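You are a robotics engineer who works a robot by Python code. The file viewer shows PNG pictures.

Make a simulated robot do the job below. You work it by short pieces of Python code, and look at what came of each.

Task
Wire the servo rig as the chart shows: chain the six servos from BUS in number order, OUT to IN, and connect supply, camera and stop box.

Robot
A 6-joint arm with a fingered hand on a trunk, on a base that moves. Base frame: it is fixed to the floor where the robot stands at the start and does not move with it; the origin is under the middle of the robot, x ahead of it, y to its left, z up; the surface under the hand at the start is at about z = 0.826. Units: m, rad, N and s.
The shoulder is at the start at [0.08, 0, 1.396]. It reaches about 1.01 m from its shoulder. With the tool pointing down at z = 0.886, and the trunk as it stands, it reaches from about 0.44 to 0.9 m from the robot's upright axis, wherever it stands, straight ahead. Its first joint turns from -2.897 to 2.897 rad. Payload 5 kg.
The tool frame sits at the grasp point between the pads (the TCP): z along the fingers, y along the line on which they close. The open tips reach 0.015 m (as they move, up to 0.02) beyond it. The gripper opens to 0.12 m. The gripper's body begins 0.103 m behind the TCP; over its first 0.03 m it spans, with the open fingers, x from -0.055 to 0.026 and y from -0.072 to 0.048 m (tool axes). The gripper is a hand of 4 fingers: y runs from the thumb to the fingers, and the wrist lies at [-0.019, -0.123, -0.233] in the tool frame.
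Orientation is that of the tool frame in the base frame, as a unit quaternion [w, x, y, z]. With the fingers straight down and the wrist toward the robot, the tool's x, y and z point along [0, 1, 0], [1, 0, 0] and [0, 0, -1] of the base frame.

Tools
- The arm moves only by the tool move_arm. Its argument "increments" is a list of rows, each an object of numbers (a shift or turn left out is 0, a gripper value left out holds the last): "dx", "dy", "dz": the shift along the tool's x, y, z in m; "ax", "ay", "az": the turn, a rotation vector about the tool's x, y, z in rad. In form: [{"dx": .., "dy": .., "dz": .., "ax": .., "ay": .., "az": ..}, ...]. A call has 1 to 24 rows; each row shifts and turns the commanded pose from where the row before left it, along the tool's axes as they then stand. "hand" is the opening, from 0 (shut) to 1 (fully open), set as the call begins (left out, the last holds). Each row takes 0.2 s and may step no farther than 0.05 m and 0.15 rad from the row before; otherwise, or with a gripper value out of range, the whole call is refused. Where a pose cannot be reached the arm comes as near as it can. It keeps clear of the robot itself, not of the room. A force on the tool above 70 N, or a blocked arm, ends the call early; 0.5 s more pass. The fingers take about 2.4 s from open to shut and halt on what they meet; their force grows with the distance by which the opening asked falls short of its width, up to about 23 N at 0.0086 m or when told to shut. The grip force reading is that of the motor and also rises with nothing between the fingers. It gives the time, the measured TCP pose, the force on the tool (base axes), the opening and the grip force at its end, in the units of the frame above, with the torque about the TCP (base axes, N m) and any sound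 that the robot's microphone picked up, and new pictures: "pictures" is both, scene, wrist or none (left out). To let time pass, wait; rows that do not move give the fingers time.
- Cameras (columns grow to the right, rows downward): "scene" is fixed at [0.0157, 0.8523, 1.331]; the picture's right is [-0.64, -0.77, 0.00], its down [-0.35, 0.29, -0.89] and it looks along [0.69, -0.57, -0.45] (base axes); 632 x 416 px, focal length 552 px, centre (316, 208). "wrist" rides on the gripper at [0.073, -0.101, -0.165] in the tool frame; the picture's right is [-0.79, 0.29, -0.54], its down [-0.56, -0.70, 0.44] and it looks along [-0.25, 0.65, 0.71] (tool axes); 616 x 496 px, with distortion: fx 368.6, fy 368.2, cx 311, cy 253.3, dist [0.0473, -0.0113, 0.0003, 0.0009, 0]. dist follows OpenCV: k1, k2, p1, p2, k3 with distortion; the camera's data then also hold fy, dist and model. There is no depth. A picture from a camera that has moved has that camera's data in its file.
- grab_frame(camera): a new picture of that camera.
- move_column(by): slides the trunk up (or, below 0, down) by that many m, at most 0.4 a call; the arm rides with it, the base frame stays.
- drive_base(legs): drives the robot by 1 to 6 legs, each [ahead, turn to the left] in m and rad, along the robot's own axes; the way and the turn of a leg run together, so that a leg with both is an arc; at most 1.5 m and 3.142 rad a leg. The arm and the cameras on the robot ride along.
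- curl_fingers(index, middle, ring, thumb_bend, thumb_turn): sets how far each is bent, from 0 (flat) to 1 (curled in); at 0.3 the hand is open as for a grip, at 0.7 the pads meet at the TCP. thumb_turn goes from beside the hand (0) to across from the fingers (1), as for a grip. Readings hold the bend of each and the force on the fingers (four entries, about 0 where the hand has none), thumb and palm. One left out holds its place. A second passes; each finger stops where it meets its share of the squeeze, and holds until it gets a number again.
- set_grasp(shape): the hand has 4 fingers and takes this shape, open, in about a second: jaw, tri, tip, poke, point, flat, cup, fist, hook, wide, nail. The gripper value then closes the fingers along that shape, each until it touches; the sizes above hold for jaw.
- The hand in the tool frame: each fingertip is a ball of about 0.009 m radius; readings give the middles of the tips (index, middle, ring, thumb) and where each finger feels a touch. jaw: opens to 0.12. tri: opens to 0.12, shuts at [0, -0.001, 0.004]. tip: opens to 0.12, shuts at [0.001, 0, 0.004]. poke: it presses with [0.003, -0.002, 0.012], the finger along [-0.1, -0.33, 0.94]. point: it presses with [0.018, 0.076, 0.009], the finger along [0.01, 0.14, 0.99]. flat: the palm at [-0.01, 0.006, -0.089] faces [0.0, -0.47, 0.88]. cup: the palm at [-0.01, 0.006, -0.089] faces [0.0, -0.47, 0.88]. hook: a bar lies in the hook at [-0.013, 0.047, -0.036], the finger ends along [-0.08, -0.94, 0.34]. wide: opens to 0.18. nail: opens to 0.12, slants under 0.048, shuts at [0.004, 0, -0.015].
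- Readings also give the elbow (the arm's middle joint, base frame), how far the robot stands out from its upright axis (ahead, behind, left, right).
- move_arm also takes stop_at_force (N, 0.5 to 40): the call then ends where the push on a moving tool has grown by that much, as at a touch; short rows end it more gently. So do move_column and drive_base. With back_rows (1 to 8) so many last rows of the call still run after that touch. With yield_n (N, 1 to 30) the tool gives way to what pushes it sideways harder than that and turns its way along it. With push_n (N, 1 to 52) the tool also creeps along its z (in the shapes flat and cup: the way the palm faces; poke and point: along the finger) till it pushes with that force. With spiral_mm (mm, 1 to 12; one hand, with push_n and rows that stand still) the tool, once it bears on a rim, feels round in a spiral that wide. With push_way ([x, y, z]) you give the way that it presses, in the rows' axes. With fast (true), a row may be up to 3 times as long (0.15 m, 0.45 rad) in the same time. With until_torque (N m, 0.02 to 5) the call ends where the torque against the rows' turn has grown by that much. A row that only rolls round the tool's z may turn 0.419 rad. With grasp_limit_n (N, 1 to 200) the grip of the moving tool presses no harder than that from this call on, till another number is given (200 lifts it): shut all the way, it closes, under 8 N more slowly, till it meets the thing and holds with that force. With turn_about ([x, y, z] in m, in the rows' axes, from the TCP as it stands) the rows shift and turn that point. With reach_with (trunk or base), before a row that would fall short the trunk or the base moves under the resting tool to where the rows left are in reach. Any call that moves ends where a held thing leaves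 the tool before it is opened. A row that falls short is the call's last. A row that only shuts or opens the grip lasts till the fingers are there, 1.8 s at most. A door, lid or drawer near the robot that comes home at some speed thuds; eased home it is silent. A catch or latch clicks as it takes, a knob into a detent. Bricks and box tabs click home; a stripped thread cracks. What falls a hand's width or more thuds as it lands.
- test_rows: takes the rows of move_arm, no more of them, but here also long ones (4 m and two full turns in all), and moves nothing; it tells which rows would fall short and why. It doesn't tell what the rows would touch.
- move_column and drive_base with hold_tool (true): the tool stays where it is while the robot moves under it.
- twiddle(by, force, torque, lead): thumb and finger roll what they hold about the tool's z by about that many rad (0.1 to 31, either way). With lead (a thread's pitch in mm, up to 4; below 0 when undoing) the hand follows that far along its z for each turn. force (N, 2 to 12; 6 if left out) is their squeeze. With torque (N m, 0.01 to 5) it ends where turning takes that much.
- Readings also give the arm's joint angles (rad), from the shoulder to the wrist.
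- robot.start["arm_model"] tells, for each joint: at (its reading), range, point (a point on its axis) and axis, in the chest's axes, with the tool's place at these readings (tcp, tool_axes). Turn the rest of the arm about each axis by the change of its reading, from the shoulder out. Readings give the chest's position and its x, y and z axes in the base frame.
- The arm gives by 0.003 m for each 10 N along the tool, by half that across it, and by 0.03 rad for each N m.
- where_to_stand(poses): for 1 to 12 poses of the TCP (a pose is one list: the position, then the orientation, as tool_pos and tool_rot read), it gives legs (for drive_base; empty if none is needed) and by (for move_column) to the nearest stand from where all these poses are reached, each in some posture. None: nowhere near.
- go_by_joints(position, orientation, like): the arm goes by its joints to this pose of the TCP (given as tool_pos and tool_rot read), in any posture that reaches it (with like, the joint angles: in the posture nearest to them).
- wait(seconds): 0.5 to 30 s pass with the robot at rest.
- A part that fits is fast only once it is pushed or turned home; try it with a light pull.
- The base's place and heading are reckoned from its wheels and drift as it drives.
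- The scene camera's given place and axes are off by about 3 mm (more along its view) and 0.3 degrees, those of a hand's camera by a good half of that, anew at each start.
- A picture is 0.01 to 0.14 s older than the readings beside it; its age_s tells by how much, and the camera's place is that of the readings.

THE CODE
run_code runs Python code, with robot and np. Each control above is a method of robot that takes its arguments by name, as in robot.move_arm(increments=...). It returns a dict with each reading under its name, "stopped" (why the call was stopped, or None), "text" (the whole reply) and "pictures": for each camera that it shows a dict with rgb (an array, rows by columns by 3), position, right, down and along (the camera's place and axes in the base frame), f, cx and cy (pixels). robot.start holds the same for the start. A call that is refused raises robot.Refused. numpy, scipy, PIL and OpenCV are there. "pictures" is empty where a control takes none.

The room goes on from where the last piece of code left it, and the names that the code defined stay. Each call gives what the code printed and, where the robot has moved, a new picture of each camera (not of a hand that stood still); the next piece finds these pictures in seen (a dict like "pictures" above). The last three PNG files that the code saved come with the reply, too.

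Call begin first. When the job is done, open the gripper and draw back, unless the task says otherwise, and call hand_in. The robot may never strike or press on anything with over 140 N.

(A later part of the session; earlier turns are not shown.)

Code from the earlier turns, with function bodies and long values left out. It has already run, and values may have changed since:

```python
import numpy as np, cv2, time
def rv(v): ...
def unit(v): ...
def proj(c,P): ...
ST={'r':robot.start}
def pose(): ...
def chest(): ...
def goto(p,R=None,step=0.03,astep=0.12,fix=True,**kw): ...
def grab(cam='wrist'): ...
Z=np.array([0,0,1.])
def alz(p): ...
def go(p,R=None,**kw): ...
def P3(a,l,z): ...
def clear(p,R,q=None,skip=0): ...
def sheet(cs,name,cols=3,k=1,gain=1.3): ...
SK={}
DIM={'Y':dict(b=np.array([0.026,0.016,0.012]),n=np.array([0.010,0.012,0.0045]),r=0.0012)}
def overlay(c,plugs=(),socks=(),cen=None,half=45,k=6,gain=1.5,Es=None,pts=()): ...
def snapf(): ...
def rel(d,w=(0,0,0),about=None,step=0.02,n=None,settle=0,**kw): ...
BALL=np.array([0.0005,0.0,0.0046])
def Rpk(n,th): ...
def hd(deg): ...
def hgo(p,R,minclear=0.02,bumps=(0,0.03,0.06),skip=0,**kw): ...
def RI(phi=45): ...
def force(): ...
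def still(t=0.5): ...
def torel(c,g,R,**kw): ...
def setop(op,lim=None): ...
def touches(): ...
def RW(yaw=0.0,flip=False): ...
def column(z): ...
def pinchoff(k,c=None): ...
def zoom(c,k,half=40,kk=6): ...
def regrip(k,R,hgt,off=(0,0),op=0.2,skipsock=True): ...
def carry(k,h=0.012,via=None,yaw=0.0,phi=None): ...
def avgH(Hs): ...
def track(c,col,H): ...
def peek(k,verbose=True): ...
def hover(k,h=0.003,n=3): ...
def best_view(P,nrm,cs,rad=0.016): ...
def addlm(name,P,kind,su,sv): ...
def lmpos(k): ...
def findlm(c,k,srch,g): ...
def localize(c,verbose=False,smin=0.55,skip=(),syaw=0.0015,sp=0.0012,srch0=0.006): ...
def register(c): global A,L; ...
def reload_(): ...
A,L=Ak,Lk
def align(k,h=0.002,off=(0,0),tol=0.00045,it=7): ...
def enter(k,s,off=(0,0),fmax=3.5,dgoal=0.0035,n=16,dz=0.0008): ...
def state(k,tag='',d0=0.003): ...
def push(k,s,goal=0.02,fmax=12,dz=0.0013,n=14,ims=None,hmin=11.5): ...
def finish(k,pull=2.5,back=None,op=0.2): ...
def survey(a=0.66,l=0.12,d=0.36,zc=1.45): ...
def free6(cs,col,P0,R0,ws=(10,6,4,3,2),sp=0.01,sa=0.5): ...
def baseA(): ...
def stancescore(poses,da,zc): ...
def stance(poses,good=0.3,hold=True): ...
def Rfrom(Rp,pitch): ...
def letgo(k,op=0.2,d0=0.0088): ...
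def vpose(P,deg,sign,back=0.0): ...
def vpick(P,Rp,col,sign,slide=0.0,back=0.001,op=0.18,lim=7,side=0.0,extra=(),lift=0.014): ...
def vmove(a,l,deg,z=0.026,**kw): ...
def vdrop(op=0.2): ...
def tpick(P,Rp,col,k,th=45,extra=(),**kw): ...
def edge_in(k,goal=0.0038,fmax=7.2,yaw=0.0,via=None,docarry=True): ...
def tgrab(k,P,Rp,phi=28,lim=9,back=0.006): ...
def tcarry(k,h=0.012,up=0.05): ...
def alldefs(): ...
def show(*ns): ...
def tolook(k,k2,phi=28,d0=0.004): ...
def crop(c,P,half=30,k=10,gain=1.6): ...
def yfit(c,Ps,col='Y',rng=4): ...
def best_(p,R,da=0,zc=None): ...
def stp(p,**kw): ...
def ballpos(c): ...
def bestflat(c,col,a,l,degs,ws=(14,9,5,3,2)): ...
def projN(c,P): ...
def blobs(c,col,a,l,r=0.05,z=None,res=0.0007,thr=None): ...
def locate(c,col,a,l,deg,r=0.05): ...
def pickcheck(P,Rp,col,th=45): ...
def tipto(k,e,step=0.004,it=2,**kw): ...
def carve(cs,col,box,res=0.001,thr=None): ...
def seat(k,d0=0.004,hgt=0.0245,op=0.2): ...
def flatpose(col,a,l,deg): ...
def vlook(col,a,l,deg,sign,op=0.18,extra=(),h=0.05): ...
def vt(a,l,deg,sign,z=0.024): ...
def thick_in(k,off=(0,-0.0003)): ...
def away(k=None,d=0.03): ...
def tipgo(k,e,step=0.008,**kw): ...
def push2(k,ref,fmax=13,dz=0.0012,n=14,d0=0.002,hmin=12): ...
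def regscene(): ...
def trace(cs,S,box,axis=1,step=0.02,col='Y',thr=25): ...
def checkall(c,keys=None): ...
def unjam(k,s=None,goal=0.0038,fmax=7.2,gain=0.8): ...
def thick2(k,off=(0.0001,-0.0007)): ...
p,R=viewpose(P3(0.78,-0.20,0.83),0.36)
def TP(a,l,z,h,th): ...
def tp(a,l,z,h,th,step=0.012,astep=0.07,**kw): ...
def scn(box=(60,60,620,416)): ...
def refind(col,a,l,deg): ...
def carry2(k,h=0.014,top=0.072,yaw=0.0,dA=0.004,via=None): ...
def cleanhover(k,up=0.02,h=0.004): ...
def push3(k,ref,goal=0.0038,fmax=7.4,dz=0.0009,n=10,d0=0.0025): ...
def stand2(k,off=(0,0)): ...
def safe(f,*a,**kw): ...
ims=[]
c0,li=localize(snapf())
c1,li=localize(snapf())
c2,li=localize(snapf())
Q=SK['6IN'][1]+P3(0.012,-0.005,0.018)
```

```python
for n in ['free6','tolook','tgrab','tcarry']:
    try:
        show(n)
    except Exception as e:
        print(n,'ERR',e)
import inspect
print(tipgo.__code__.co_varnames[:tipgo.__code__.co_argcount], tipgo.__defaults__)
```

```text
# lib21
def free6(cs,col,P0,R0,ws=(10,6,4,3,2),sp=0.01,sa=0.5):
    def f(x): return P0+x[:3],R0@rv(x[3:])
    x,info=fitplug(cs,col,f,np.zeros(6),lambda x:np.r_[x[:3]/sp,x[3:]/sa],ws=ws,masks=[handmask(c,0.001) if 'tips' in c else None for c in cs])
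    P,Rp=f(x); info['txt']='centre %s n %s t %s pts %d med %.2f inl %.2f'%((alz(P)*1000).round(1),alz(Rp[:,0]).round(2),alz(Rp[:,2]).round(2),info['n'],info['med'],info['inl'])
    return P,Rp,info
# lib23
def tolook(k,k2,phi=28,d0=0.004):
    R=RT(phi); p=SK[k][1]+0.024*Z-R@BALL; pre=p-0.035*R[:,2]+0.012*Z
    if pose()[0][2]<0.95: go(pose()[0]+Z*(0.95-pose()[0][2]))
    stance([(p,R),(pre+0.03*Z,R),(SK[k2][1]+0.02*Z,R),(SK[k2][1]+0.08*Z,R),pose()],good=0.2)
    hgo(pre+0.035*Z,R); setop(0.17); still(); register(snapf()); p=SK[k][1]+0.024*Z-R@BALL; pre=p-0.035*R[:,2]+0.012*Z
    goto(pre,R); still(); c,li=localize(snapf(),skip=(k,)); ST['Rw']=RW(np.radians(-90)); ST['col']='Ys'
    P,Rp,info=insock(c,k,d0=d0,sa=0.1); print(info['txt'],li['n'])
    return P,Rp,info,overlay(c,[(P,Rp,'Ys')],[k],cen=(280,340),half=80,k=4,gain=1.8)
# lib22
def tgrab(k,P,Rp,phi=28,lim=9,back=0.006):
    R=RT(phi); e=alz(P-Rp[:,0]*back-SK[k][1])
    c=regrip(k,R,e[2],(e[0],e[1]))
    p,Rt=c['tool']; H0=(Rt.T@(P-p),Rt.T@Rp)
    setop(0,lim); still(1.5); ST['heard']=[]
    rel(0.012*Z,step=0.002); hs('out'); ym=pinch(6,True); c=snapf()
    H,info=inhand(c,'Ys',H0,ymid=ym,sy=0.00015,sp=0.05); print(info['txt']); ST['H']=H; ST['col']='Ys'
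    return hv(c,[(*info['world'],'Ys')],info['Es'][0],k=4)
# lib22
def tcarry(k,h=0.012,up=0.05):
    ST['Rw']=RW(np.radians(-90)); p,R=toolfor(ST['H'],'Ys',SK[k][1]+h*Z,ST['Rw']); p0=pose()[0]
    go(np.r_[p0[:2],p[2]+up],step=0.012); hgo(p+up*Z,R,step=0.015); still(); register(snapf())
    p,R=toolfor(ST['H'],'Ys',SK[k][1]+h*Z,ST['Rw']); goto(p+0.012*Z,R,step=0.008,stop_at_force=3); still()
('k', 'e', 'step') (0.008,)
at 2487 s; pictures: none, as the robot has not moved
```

```python
for n in ['RI','RT','RW','TP','tp','Rpk','hd','go','goto','hgo','rel','torel','setop','toolfor','tipof','align','peek','push2']:
    try:
        show(n)
    except Exception as e:
        print(n,'ERR',e)
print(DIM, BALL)
```

```text
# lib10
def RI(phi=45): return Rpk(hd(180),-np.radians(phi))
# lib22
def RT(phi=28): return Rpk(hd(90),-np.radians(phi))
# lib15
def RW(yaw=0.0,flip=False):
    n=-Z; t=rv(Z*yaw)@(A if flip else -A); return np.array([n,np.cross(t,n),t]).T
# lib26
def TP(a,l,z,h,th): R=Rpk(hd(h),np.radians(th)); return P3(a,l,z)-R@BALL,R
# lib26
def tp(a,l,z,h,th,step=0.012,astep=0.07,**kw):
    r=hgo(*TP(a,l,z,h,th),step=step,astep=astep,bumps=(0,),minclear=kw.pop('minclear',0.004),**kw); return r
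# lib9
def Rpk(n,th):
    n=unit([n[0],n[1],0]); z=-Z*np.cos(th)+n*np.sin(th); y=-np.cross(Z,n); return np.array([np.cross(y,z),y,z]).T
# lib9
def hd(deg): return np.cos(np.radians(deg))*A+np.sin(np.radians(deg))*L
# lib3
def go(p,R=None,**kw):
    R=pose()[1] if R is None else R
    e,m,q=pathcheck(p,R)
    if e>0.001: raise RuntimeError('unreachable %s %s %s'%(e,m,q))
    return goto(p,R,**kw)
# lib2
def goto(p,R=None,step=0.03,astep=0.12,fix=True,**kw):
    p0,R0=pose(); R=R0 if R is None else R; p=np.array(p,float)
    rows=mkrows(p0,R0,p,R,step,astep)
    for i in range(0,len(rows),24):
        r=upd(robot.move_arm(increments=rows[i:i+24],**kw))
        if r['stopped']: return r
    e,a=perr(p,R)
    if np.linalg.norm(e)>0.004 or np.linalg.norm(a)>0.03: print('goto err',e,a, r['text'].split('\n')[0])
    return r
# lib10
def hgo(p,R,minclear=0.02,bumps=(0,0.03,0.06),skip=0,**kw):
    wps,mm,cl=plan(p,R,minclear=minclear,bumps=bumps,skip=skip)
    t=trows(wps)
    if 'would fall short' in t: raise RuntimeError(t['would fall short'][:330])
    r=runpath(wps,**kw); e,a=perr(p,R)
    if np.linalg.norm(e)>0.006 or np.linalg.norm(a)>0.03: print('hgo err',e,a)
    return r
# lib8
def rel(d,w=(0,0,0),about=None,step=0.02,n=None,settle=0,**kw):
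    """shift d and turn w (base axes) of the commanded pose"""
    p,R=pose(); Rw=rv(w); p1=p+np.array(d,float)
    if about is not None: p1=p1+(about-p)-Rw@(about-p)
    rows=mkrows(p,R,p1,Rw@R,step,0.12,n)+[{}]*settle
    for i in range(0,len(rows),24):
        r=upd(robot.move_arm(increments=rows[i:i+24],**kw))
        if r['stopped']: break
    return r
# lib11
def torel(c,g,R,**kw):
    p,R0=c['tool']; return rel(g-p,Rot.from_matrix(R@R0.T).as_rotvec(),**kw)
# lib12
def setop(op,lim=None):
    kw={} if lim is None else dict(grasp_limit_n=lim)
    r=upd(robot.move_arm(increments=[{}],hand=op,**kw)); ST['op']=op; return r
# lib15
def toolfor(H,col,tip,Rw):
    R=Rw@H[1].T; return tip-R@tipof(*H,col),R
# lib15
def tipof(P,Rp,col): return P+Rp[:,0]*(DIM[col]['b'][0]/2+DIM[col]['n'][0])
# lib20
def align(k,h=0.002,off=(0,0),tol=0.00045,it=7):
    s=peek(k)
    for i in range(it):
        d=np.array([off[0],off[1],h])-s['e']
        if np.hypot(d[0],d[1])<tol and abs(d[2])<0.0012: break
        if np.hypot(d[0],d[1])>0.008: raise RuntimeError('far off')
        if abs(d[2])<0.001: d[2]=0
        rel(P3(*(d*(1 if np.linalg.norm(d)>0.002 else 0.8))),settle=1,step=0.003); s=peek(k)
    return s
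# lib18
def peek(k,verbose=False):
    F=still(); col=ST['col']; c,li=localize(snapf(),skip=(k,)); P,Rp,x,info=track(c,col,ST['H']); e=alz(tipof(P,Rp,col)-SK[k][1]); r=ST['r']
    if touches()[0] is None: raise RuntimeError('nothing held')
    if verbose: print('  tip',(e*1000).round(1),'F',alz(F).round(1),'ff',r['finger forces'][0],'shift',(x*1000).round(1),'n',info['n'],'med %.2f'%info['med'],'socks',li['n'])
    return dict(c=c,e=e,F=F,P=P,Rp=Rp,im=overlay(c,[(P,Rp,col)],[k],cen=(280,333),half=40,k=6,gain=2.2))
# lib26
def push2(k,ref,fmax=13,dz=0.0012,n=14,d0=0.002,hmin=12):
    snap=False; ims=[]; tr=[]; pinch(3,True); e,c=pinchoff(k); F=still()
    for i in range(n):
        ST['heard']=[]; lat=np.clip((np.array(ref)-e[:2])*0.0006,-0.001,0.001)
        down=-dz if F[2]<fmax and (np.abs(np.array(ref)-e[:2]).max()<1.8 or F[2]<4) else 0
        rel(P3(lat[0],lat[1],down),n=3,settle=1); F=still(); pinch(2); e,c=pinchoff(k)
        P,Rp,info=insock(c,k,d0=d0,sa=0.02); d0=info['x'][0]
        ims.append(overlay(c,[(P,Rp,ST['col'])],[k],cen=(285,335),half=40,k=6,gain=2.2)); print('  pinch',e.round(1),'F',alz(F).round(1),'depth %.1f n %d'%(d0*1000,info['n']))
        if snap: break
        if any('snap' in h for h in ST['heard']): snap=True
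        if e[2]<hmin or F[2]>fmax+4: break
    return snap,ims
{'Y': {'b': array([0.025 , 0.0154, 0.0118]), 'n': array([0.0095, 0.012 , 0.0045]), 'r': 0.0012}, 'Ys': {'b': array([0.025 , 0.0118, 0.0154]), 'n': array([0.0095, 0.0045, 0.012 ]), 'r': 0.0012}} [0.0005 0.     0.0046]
at 2487 s; pictures: none, as the robot has not moved
```

```python
for n in ['vlook','vpick','vdrop','refind','tpick','pick','pickcheck','pregrasp']:
    try:
        show(n)
    except Exception as e:
        print(n,'ERR',e)
```

```text
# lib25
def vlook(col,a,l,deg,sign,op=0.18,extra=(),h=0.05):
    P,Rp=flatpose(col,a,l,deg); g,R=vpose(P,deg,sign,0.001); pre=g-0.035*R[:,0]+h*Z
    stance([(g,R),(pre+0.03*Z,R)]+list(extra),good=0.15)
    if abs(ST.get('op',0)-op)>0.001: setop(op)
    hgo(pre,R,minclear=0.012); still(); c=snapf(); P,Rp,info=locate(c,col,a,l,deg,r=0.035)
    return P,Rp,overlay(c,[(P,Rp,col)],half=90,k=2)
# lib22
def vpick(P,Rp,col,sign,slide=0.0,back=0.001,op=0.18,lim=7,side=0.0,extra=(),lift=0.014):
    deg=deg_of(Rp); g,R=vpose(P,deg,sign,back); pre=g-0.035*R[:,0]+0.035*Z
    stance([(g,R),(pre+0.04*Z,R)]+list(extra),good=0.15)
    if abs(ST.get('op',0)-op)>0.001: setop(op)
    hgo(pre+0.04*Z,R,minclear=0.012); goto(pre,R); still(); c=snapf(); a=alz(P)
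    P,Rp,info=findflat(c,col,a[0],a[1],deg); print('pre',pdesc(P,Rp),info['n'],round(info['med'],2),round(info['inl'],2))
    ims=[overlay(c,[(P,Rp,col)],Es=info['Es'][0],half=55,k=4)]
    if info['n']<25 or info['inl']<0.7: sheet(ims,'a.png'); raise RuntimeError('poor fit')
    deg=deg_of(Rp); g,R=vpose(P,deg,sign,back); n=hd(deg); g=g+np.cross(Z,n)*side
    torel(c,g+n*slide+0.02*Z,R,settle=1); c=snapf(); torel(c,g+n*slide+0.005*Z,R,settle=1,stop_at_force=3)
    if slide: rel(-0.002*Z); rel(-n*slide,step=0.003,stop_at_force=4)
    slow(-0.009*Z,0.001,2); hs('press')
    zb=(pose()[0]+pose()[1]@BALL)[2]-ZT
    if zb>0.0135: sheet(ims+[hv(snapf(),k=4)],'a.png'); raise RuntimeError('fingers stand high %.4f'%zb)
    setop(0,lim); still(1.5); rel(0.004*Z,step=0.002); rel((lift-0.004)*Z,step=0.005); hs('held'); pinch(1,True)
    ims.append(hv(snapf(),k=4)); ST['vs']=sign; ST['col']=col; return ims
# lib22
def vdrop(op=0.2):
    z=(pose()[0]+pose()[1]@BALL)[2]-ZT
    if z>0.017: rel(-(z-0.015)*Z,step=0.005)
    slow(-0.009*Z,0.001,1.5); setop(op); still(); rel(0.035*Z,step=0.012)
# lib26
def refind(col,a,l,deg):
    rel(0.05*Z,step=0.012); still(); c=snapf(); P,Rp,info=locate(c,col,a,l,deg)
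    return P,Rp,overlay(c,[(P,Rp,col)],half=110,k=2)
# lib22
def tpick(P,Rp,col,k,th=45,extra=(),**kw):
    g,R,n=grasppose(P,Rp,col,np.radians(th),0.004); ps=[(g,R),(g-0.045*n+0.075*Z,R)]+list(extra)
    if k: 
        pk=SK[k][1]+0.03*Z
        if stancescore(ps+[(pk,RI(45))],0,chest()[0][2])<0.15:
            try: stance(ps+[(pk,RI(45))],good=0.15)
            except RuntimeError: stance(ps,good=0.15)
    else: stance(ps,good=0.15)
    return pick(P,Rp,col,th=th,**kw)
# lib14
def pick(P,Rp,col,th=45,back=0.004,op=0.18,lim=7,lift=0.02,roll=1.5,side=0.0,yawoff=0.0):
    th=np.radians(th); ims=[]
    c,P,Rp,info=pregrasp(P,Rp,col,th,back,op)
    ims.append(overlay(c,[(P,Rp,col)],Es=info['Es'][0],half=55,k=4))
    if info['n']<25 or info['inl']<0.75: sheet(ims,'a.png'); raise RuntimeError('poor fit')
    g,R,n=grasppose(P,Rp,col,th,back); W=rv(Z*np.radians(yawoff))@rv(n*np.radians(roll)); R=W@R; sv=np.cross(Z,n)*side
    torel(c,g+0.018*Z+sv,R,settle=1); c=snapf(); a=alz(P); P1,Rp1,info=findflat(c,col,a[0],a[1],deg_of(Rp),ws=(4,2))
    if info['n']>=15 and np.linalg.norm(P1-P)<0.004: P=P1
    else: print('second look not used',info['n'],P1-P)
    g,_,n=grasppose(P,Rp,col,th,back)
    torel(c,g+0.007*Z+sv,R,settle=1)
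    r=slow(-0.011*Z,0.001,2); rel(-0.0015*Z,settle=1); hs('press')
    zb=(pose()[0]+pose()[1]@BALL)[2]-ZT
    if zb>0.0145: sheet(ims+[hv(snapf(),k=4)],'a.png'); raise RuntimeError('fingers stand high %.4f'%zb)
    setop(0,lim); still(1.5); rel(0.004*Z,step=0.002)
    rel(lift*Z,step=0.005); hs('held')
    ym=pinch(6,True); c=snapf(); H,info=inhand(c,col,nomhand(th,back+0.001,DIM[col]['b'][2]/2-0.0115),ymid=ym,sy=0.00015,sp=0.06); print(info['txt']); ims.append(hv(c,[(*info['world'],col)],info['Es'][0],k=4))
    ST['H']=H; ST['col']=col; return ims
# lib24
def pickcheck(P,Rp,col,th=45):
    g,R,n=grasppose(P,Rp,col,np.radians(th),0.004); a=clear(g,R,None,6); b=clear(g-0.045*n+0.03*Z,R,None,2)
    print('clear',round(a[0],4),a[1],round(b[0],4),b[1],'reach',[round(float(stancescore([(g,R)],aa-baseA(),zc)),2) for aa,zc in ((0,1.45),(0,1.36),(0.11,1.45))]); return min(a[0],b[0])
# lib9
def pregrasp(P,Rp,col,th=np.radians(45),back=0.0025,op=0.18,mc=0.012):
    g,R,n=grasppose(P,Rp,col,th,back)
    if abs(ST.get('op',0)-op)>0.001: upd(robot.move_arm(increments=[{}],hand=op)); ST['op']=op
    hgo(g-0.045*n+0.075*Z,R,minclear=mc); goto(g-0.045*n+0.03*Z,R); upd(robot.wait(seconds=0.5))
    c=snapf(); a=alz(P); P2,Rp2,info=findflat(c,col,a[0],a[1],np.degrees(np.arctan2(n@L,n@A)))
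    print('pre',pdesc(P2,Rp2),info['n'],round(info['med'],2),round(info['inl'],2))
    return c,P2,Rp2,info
at 2487 s; pictures: none, as the robot has not moved
```

```python
for n in ['overlay','sheet','crop','snapf','localize','register','insock','pinch','pinchoff','look']:
    try: show(n)
    except Exception as e: print(n,'ERR')
from PIL import Image
k='6IN'
ims=[crop(c,SK[k][1]+P3(0.01,0,0.015),90,3,1.8) for c in (c0,c1,c2)]
sheet(ims,'a.png')
s=robot.grab_frame(camera='scene')
Image.fromarray(s['pictures']['scene']['rgb']).resize((1264,832),Image.LANCZOS).save('b.png')
```

```text
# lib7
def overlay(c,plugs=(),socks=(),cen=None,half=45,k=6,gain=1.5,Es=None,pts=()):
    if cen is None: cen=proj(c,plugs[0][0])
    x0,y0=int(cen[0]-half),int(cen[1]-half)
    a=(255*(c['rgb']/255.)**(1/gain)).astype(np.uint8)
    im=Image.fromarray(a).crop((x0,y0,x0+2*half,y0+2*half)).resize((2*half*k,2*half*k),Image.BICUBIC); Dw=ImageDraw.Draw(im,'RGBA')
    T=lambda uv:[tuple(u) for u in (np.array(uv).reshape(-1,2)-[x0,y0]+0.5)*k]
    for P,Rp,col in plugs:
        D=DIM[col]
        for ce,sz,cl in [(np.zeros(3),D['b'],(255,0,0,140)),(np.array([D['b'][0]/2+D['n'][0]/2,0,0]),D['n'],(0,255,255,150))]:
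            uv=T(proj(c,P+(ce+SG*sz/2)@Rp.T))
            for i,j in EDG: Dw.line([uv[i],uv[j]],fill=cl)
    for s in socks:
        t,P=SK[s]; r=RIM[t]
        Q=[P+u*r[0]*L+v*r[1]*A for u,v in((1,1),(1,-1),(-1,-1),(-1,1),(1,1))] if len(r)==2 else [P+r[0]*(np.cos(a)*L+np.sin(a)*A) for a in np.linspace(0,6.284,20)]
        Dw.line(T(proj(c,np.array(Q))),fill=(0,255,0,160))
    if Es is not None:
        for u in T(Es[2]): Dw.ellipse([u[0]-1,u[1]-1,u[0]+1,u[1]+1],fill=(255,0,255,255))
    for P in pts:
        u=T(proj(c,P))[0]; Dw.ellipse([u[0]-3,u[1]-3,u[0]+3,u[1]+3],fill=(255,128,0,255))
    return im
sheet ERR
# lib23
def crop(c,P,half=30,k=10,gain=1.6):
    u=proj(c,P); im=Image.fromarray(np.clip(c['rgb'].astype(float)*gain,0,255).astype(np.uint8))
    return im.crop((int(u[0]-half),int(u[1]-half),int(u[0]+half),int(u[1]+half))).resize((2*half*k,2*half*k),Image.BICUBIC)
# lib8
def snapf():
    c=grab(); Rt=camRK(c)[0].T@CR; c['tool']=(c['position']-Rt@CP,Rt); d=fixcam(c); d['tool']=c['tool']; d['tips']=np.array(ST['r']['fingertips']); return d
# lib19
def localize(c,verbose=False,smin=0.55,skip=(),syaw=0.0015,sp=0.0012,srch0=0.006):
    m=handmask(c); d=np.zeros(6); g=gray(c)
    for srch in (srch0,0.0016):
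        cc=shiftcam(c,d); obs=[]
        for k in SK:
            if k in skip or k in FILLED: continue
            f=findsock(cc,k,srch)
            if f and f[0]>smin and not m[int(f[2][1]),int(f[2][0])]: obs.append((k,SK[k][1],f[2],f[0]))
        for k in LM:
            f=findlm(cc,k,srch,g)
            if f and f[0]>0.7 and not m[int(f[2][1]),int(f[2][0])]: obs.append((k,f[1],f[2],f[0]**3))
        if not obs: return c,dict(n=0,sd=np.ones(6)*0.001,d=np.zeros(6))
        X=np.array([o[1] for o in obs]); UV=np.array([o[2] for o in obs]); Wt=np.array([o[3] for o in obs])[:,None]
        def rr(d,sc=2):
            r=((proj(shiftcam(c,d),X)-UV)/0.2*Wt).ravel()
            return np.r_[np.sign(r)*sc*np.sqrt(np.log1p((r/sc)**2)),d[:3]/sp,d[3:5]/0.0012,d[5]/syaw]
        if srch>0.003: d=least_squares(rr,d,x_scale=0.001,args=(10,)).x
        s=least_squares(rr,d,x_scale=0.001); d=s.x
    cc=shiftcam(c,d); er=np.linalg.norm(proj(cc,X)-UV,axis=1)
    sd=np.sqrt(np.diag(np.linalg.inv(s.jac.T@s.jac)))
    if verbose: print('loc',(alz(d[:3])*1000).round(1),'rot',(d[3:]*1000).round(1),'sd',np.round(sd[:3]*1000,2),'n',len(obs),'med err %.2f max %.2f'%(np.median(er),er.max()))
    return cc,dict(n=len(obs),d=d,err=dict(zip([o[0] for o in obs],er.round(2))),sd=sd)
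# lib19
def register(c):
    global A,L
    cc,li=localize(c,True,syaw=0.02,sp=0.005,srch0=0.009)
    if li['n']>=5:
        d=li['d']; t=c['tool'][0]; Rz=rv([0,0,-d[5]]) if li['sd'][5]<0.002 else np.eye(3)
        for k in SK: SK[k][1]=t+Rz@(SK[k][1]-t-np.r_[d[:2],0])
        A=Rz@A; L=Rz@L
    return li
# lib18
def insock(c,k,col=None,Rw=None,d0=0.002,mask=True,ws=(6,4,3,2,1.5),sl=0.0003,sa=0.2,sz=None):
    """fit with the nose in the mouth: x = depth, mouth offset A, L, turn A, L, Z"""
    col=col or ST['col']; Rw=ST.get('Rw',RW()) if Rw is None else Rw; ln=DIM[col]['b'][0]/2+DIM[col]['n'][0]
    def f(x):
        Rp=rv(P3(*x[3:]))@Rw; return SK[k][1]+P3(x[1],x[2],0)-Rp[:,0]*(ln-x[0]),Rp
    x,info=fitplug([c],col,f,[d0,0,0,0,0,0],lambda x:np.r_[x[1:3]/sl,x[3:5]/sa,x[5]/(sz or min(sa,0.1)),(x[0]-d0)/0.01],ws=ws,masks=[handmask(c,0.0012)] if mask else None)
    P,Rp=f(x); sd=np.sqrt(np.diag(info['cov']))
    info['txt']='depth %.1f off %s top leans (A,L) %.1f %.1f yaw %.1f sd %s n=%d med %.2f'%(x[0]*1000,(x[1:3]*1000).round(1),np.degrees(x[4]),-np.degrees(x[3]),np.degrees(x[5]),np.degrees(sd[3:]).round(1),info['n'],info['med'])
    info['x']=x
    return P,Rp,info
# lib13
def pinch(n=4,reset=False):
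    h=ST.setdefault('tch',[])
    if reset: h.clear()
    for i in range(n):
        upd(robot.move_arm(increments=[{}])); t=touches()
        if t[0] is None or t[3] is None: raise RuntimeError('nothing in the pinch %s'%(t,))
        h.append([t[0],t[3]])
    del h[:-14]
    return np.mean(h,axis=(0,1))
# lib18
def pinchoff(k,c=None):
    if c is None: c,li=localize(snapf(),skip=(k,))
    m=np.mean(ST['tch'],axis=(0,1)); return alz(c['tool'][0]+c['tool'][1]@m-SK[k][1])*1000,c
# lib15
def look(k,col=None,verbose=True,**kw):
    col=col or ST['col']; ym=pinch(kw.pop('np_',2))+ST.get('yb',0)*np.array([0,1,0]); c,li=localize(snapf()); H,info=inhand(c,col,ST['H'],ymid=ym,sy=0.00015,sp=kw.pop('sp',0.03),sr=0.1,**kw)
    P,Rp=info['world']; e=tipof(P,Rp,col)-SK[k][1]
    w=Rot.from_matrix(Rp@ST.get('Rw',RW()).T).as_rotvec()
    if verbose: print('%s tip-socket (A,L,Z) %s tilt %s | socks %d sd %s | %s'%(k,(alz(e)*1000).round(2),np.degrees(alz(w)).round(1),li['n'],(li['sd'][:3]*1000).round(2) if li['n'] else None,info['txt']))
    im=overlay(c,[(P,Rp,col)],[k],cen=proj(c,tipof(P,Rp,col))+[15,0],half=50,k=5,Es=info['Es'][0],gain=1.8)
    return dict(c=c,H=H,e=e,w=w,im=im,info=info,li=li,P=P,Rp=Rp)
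at 2487 s; pictures: a.png, b.png
```

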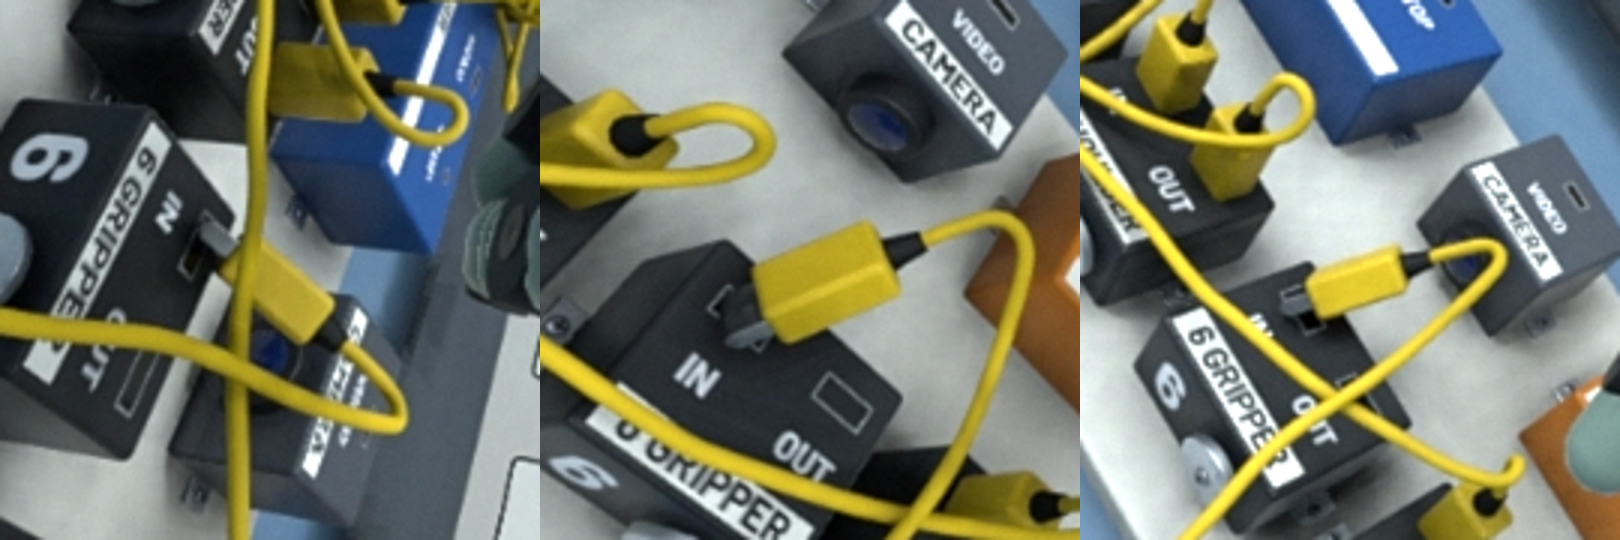

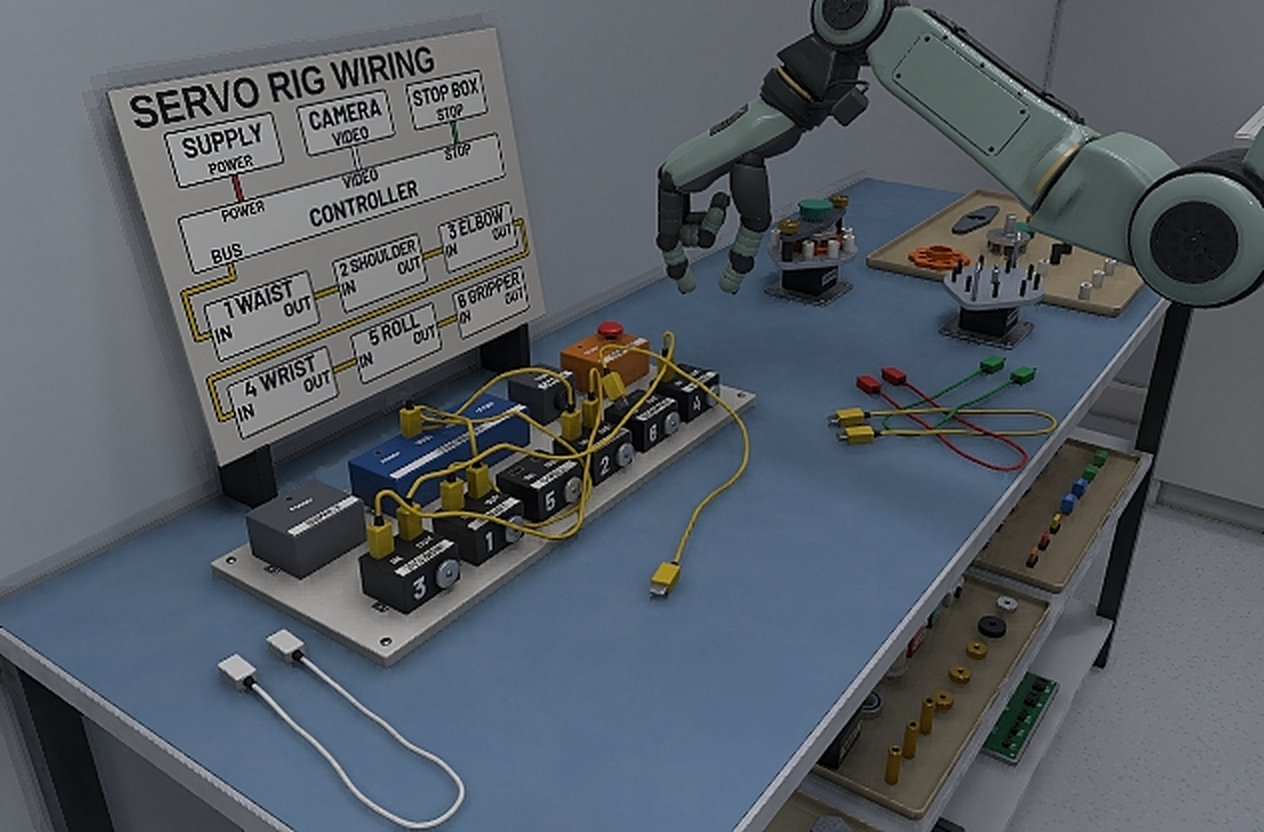

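```python
k='6IN'
best=[]
for lean,dirn,yaw in [(35,-30,0),(35,-30,45),(35,-30,90),(35,-30,135),(45,-40,20),(45,-40,65),(45,-40,110),(45,-40,155),(35,0,70),(35,0,100)]:
    up=np.cos(np.radians(lean))*Z+np.sin(np.radians(lean))*hd(dirn)
    ax=np.cross(Z,up); R0=rv(unit(ax)*np.radians(lean))@RW(np.radians(yaw))
    P0=SK[k][1]+up*0.0225+0.001*Z
    try:
        P,Rp,info=free6([c0,c1,c2],'Y',P0,R0,ws=(14,10,6,4,3,2))
        best.append((info['n']*info['inl'],P,Rp,info)); print(lean,dirn,yaw,info['txt'])
    except Exception as e: print(e)
best.sort(key=lambda b:-b[0]); _,P,Rp,info=best[0]
print(alz(P-SK[k][1])*1000, alz(Rp[:,0]),alz(Rp[:,1]),alz(Rp[:,2]))
sheet([overlay(c,[(P,Rp,'Y')],[k],half=50,k=5,gain=1.8) for c in (c0,c1,c2)],'a.png')
```

```text
35 -30 0 centre [789.4  62.4 880.7] n [-0.69  0.27 -0.67] t [-0.72 -0.33  0.61] pts 173 med 0.21 inl 0.59
35 -30 45 centre [788.7  62.8 881.5] n [-0.7   0.28 -0.66] t [-0.71 -0.39  0.59] pts 172 med 0.26 inl 0.58
35 -30 90 centre [788.4  63.2 882.3] n [-0.69  0.27 -0.67] t [ 0.07 -0.9  -0.43] pts 171 med 0.19 inl 0.91
35 -30 135 centre [788.4  63.2 882.3] n [-0.69  0.27 -0.67] t [ 0.07 -0.9  -0.43] pts 171 med 0.19 inl 0.91
45 -40 20 centre [788.7  62.9 881.5] n [-0.7   0.28 -0.65] t [-0.71 -0.4   0.59] pts 174 med 0.31 inl 0.58
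45 -40 65 centre [788.4  63.2 882.3] n [-0.69  0.27 -0.67] t [ 0.07 -0.9  -0.43] pts 171 med 0.19 inl 0.91
45 -40 110 centre [788.4  63.2 882.3] n [-0.69  0.27 -0.67] t [ 0.07 -0.9  -0.43] pts 171 med 0.19 inl 0.91
45 -40 155 centre [788.7  62.8 881.5] n [-0.7   0.28 -0.66] t [ 0.71  0.39 -0.59] pts 172 med 0.25 inl 0.58
35 0 70 centre [788.4  63.2 882.3] n [-0.69  0.27 -0.67] t [ 0.07 -0.9  -0.43] pts 171 med 0.20 inl 0.91
35 0 100 centre [788.4  63.2 882.3] n [-0.69  0.27 -0.67] t [ 0.07 -0.9  -0.43] pts 171 med 0.19 inl 0.91
[10.3862 -2.9388 16.0899] [-0.6917  0.2703 -0.6697] [ 0.7188  0.3466 -0.6026] [ 0.0692 -0.8982 -0.4341]
at 2487 s; pictures: a.png
```

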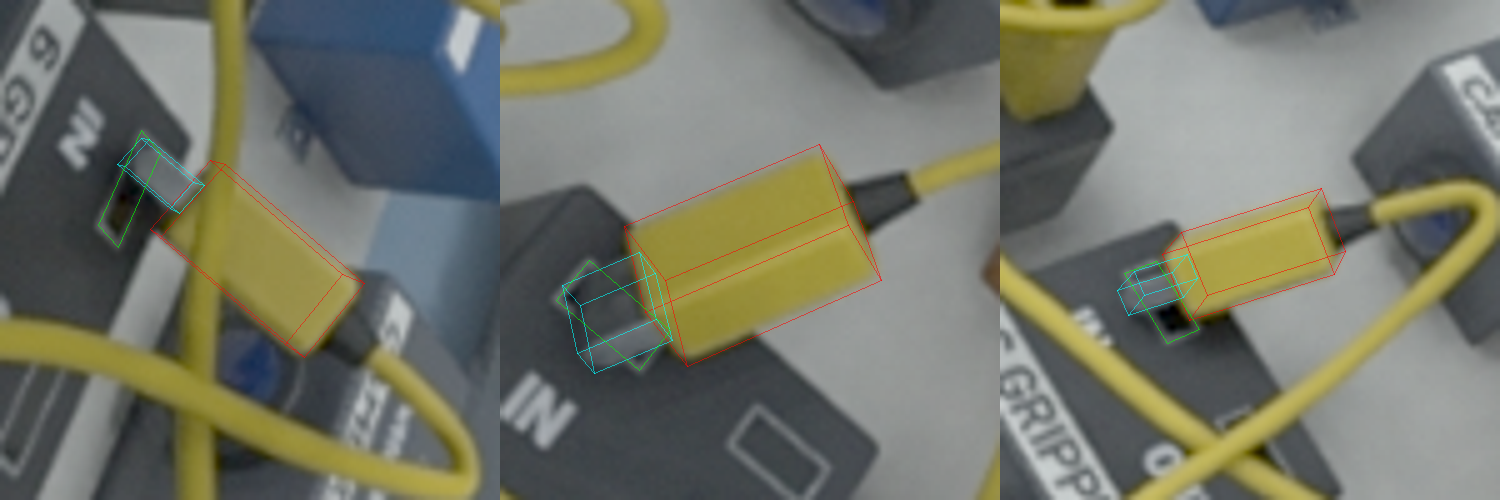

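```python
PL,RL=P.copy(),Rp.copy()
for n in ['clear','plan','stance','stancescore','best_','carve','trace']:
    try: show(n)
    except Exception as e: print(n,'ERR')
n,w,t=RL.T
for name,y,side in (('width',w,t),('thick',-t,w)):
    for phi in (20,28,35,45,55):
        z=n*np.cos(np.radians(phi))+side*np.sin(np.radians(phi)); R=np.array([np.cross(y,z),y,z]).T
        g=PL-n*0.003-R@BALL
        print(name,phi,'x.n %.2f'%(R[:,0]@n),alz(z).round(2),[round(float(stancescore([(g,R)],aa-baseA(),zc)),2) for aa,zc in ((0,1.42),(0,1.32),(0.11,1.45),(0.11,1.32))],clear(g,R,None,2))
```

```text
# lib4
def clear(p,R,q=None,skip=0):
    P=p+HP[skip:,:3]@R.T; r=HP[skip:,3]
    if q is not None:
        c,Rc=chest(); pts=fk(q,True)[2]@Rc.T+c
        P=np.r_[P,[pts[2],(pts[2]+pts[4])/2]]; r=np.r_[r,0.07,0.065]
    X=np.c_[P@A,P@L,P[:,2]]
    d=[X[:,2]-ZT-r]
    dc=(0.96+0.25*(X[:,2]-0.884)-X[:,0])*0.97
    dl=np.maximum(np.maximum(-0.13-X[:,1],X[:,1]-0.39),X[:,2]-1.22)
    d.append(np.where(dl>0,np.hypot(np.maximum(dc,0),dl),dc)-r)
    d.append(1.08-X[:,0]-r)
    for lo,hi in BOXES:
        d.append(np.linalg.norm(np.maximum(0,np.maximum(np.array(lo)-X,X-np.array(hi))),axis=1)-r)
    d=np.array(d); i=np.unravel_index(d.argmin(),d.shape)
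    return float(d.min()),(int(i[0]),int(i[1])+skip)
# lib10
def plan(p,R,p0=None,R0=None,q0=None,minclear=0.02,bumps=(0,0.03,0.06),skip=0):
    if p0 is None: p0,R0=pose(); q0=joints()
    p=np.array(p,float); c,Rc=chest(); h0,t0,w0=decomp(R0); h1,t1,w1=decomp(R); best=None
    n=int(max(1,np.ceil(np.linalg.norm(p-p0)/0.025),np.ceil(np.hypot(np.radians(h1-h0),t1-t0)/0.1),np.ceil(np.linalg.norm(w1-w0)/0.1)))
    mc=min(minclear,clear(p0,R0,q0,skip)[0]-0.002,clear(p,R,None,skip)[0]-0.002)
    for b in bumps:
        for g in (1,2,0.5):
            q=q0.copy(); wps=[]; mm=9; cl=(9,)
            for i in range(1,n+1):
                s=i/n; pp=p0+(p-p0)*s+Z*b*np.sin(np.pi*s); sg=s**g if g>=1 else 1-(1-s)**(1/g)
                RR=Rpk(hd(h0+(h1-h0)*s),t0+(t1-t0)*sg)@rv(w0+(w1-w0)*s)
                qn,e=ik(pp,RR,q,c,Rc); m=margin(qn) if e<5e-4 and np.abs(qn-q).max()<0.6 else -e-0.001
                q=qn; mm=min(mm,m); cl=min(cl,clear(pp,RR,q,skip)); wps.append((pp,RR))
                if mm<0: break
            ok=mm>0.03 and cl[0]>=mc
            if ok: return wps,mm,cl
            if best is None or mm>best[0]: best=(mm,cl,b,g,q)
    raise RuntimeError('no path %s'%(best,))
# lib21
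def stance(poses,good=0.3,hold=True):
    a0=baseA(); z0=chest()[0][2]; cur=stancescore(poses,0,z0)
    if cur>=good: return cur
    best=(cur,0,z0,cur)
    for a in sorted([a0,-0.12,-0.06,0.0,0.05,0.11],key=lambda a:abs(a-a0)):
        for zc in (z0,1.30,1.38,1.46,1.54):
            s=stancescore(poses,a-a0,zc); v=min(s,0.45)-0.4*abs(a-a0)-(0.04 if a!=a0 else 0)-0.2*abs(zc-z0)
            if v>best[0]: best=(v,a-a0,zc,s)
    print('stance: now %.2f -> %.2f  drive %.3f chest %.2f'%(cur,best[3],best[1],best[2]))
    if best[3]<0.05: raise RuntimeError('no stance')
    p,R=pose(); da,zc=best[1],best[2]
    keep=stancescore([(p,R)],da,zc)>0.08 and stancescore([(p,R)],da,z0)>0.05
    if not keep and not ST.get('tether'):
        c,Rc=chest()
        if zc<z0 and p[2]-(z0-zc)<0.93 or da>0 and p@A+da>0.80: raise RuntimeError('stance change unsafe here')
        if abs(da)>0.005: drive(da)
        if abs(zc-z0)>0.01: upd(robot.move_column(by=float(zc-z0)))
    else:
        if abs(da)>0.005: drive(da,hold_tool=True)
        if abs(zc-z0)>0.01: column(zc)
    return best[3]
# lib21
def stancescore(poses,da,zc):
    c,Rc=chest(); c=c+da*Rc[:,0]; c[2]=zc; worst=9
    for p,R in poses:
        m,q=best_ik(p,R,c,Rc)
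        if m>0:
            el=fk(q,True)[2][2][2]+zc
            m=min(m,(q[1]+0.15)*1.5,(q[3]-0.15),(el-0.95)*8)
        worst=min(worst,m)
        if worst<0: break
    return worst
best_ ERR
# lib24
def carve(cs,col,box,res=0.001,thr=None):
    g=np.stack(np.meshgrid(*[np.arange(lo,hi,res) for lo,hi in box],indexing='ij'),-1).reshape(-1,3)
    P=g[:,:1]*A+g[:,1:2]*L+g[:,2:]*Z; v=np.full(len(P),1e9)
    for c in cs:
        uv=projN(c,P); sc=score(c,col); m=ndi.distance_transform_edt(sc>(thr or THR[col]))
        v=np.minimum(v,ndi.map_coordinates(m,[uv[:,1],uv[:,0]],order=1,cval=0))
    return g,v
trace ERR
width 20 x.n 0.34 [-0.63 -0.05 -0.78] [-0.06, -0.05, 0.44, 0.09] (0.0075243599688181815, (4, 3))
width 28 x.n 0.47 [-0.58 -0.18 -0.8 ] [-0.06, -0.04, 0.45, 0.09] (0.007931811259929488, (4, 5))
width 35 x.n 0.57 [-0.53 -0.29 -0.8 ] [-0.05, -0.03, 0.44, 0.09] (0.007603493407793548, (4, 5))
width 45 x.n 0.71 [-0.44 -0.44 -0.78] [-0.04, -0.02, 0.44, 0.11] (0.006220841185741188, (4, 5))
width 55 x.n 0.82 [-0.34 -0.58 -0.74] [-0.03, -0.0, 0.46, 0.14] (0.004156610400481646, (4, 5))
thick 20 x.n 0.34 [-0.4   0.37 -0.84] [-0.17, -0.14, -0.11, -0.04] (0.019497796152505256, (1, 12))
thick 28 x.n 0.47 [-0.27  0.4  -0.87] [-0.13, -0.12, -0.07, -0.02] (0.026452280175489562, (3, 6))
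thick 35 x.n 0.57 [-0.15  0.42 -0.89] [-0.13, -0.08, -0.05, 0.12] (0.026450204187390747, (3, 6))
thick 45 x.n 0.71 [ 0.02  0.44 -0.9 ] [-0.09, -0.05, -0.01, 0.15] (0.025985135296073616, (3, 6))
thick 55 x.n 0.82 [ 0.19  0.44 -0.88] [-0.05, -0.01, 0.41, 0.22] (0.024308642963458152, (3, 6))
at 2487 s; pictures: none, as the robot has not moved
```

```python
k='6IN'; phi=38
def leanpose(P,Rp,phi,back=0.002):
    n,w,t=Rp.T; z=n*np.cos(np.radians(phi))+t*np.sin(np.radians(phi)); R=np.array([np.cross(w,z),w,z]).T
    return P-n*back-R@BALL,R
rel0=(alz(PL-SK[k][1]),np.array([alz(v) for v in RL.T]))
def relplug(): return SK[k][1]+P3(*rel0[0]),np.array([P3(*v) for v in rel0[1]]).T
g,R=leanpose(PL,RL,phi); pre=g-0.045*R[:,2]+0.01*Z
print(stance([(g,R),(pre+0.03*Z,R),pose(),(SK[k][1]+0.03*Z,RI(phi))],good=0.3))
setop(0.21)
hgo(pre+0.035*Z,R,minclear=0.015); still(); register(snapf())
P,Rp=relplug(); g,R=leanpose(P,Rp,phi); pre=g-0.045*R[:,2]+0.01*Z
goto(pre,R,step=0.012,stop_at_force=3); still(); c,li=localize(snapf(),True,skip=(k,))
P,Rp,info=free6([c],'Y',P,Rp,sp=0.002,sa=0.1); print(info['txt'])
sheet([overlay(c,[(P,Rp,'Y')],[k],half=80,k=4,gain=1.8)],'a.png')
```

```text
stance: now -0.04 -> 0.33  drive 0.106 chest 1.46
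base [0.0996, 0.0299, 0.285]
chest z 1.4587 [0.227, 0.283, 0.0, 1.787, 0.419, -1.562, -0.63]
0.3312028149647286
loc [-0.3  0.8  0.3] rot [-0.5  0.4  1. ] sd [0.13 0.11 0.11] n 28 med err 0.12 max 0.28
loc [ 0.  -1.7 -0.9] rot [-0.3  0.4 -2.5] sd [0.09 0.08 0.1 ] n 24 med err 0.11 max 0.25
centre [788.6  63.7 883.6] n [-0.69  0.29 -0.66] t [ 0.06 -0.89 -0.46] pts 65 med 0.07 inl 1.00
at 2497 s; pictures: scene, wrist, a.png
```

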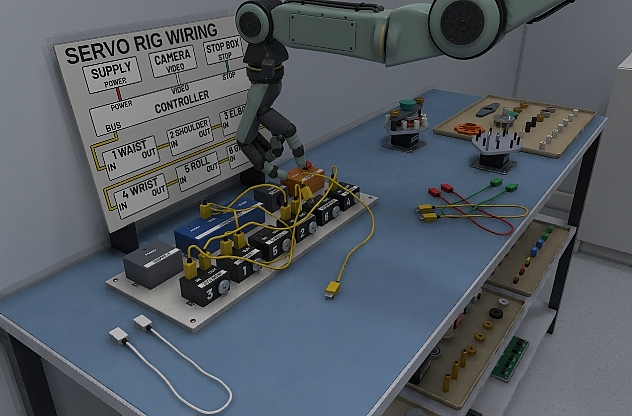

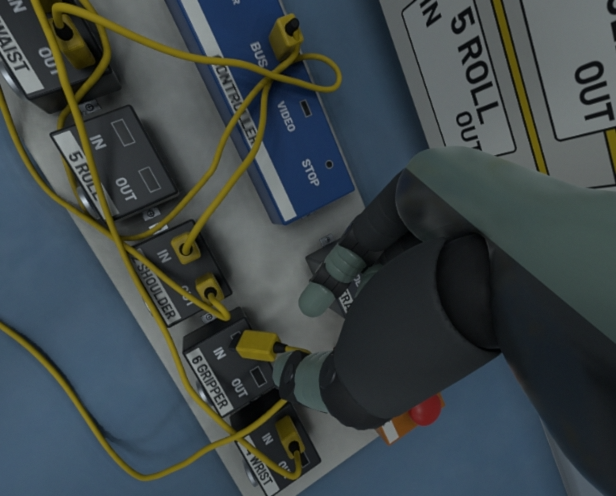

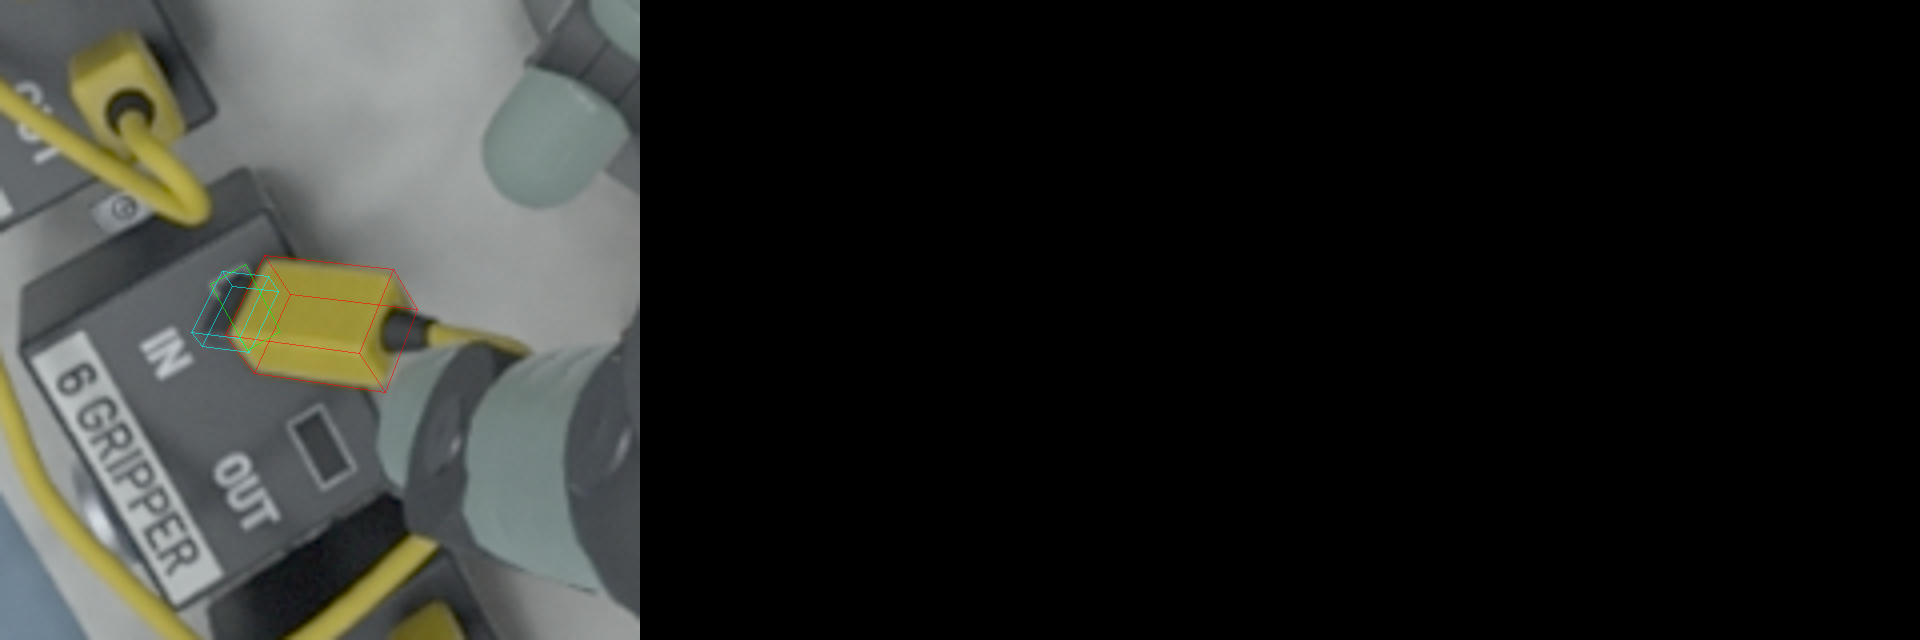

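```python
P,Rp=relplug(); g,R=leanpose(P,Rp,phi,0.003); ims=[]
for d in (0.022,0.008,0.0,0.0):
    r=torel(c,g-d*R[:,2],R,step=0.006,settle=2,stop_at_force=2.5); c,li=localize(snapf(),skip=(k,))
    P1,Rp1,info=free6([c],'Y',P,Rp,sp=0.002,sa=0.1); print(d,r['stopped'],info['txt'],(alz(g-c['tool'][0])*1000).round(1),alz(force()).round(1),touches())
    ims.append(overlay(c,[(P,Rp,'Y')],[k],half=60,k=4,gain=1.8))
    if r['stopped'] or np.linalg.norm(P1-P)>0.004: break
sheet(ims,'a.png')
```

```text
0.022 None centre [788.5  63.7 883.2] n [-0.69  0.29 -0.67] t [ 0.07 -0.89 -0.45] pts 56 med 0.06 inl 1.00 [-12.6  -7.4 -17.3] [-0.1 -0.2 -0.3] [None, None, None, None]
0.008 None centre [788.5  63.5 882.9] n [-0.68  0.29 -0.67] t [ 0.08 -0.88 -0.46] pts 57 med 0.07 inl 0.97 [-3.7 -2.2 -6.4] [-0.4  0.2 -0.3] [None, None, None, None]
0.0 None centre [788.6  63.3 882.5] n [-0.68  0.28 -0.67] t [ 0.08 -0.89 -0.45] pts 59 med 0.09 inl 0.93 [-0.  -0.7  0.7] [ 0.2 -0.2  0.1] [None, None, None, None]
0.0 None centre [788.6  63.3 882.2] n [-0.68  0.28 -0.67] t [ 0.08 -0.89 -0.44] pts 54 med 0.08 inl 0.98 [-0.5  0.8 -0.1] [0.4 0.2 0.6] [None, None, None, None]
at 2502 s; pictures: scene, wrist, a.png
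```

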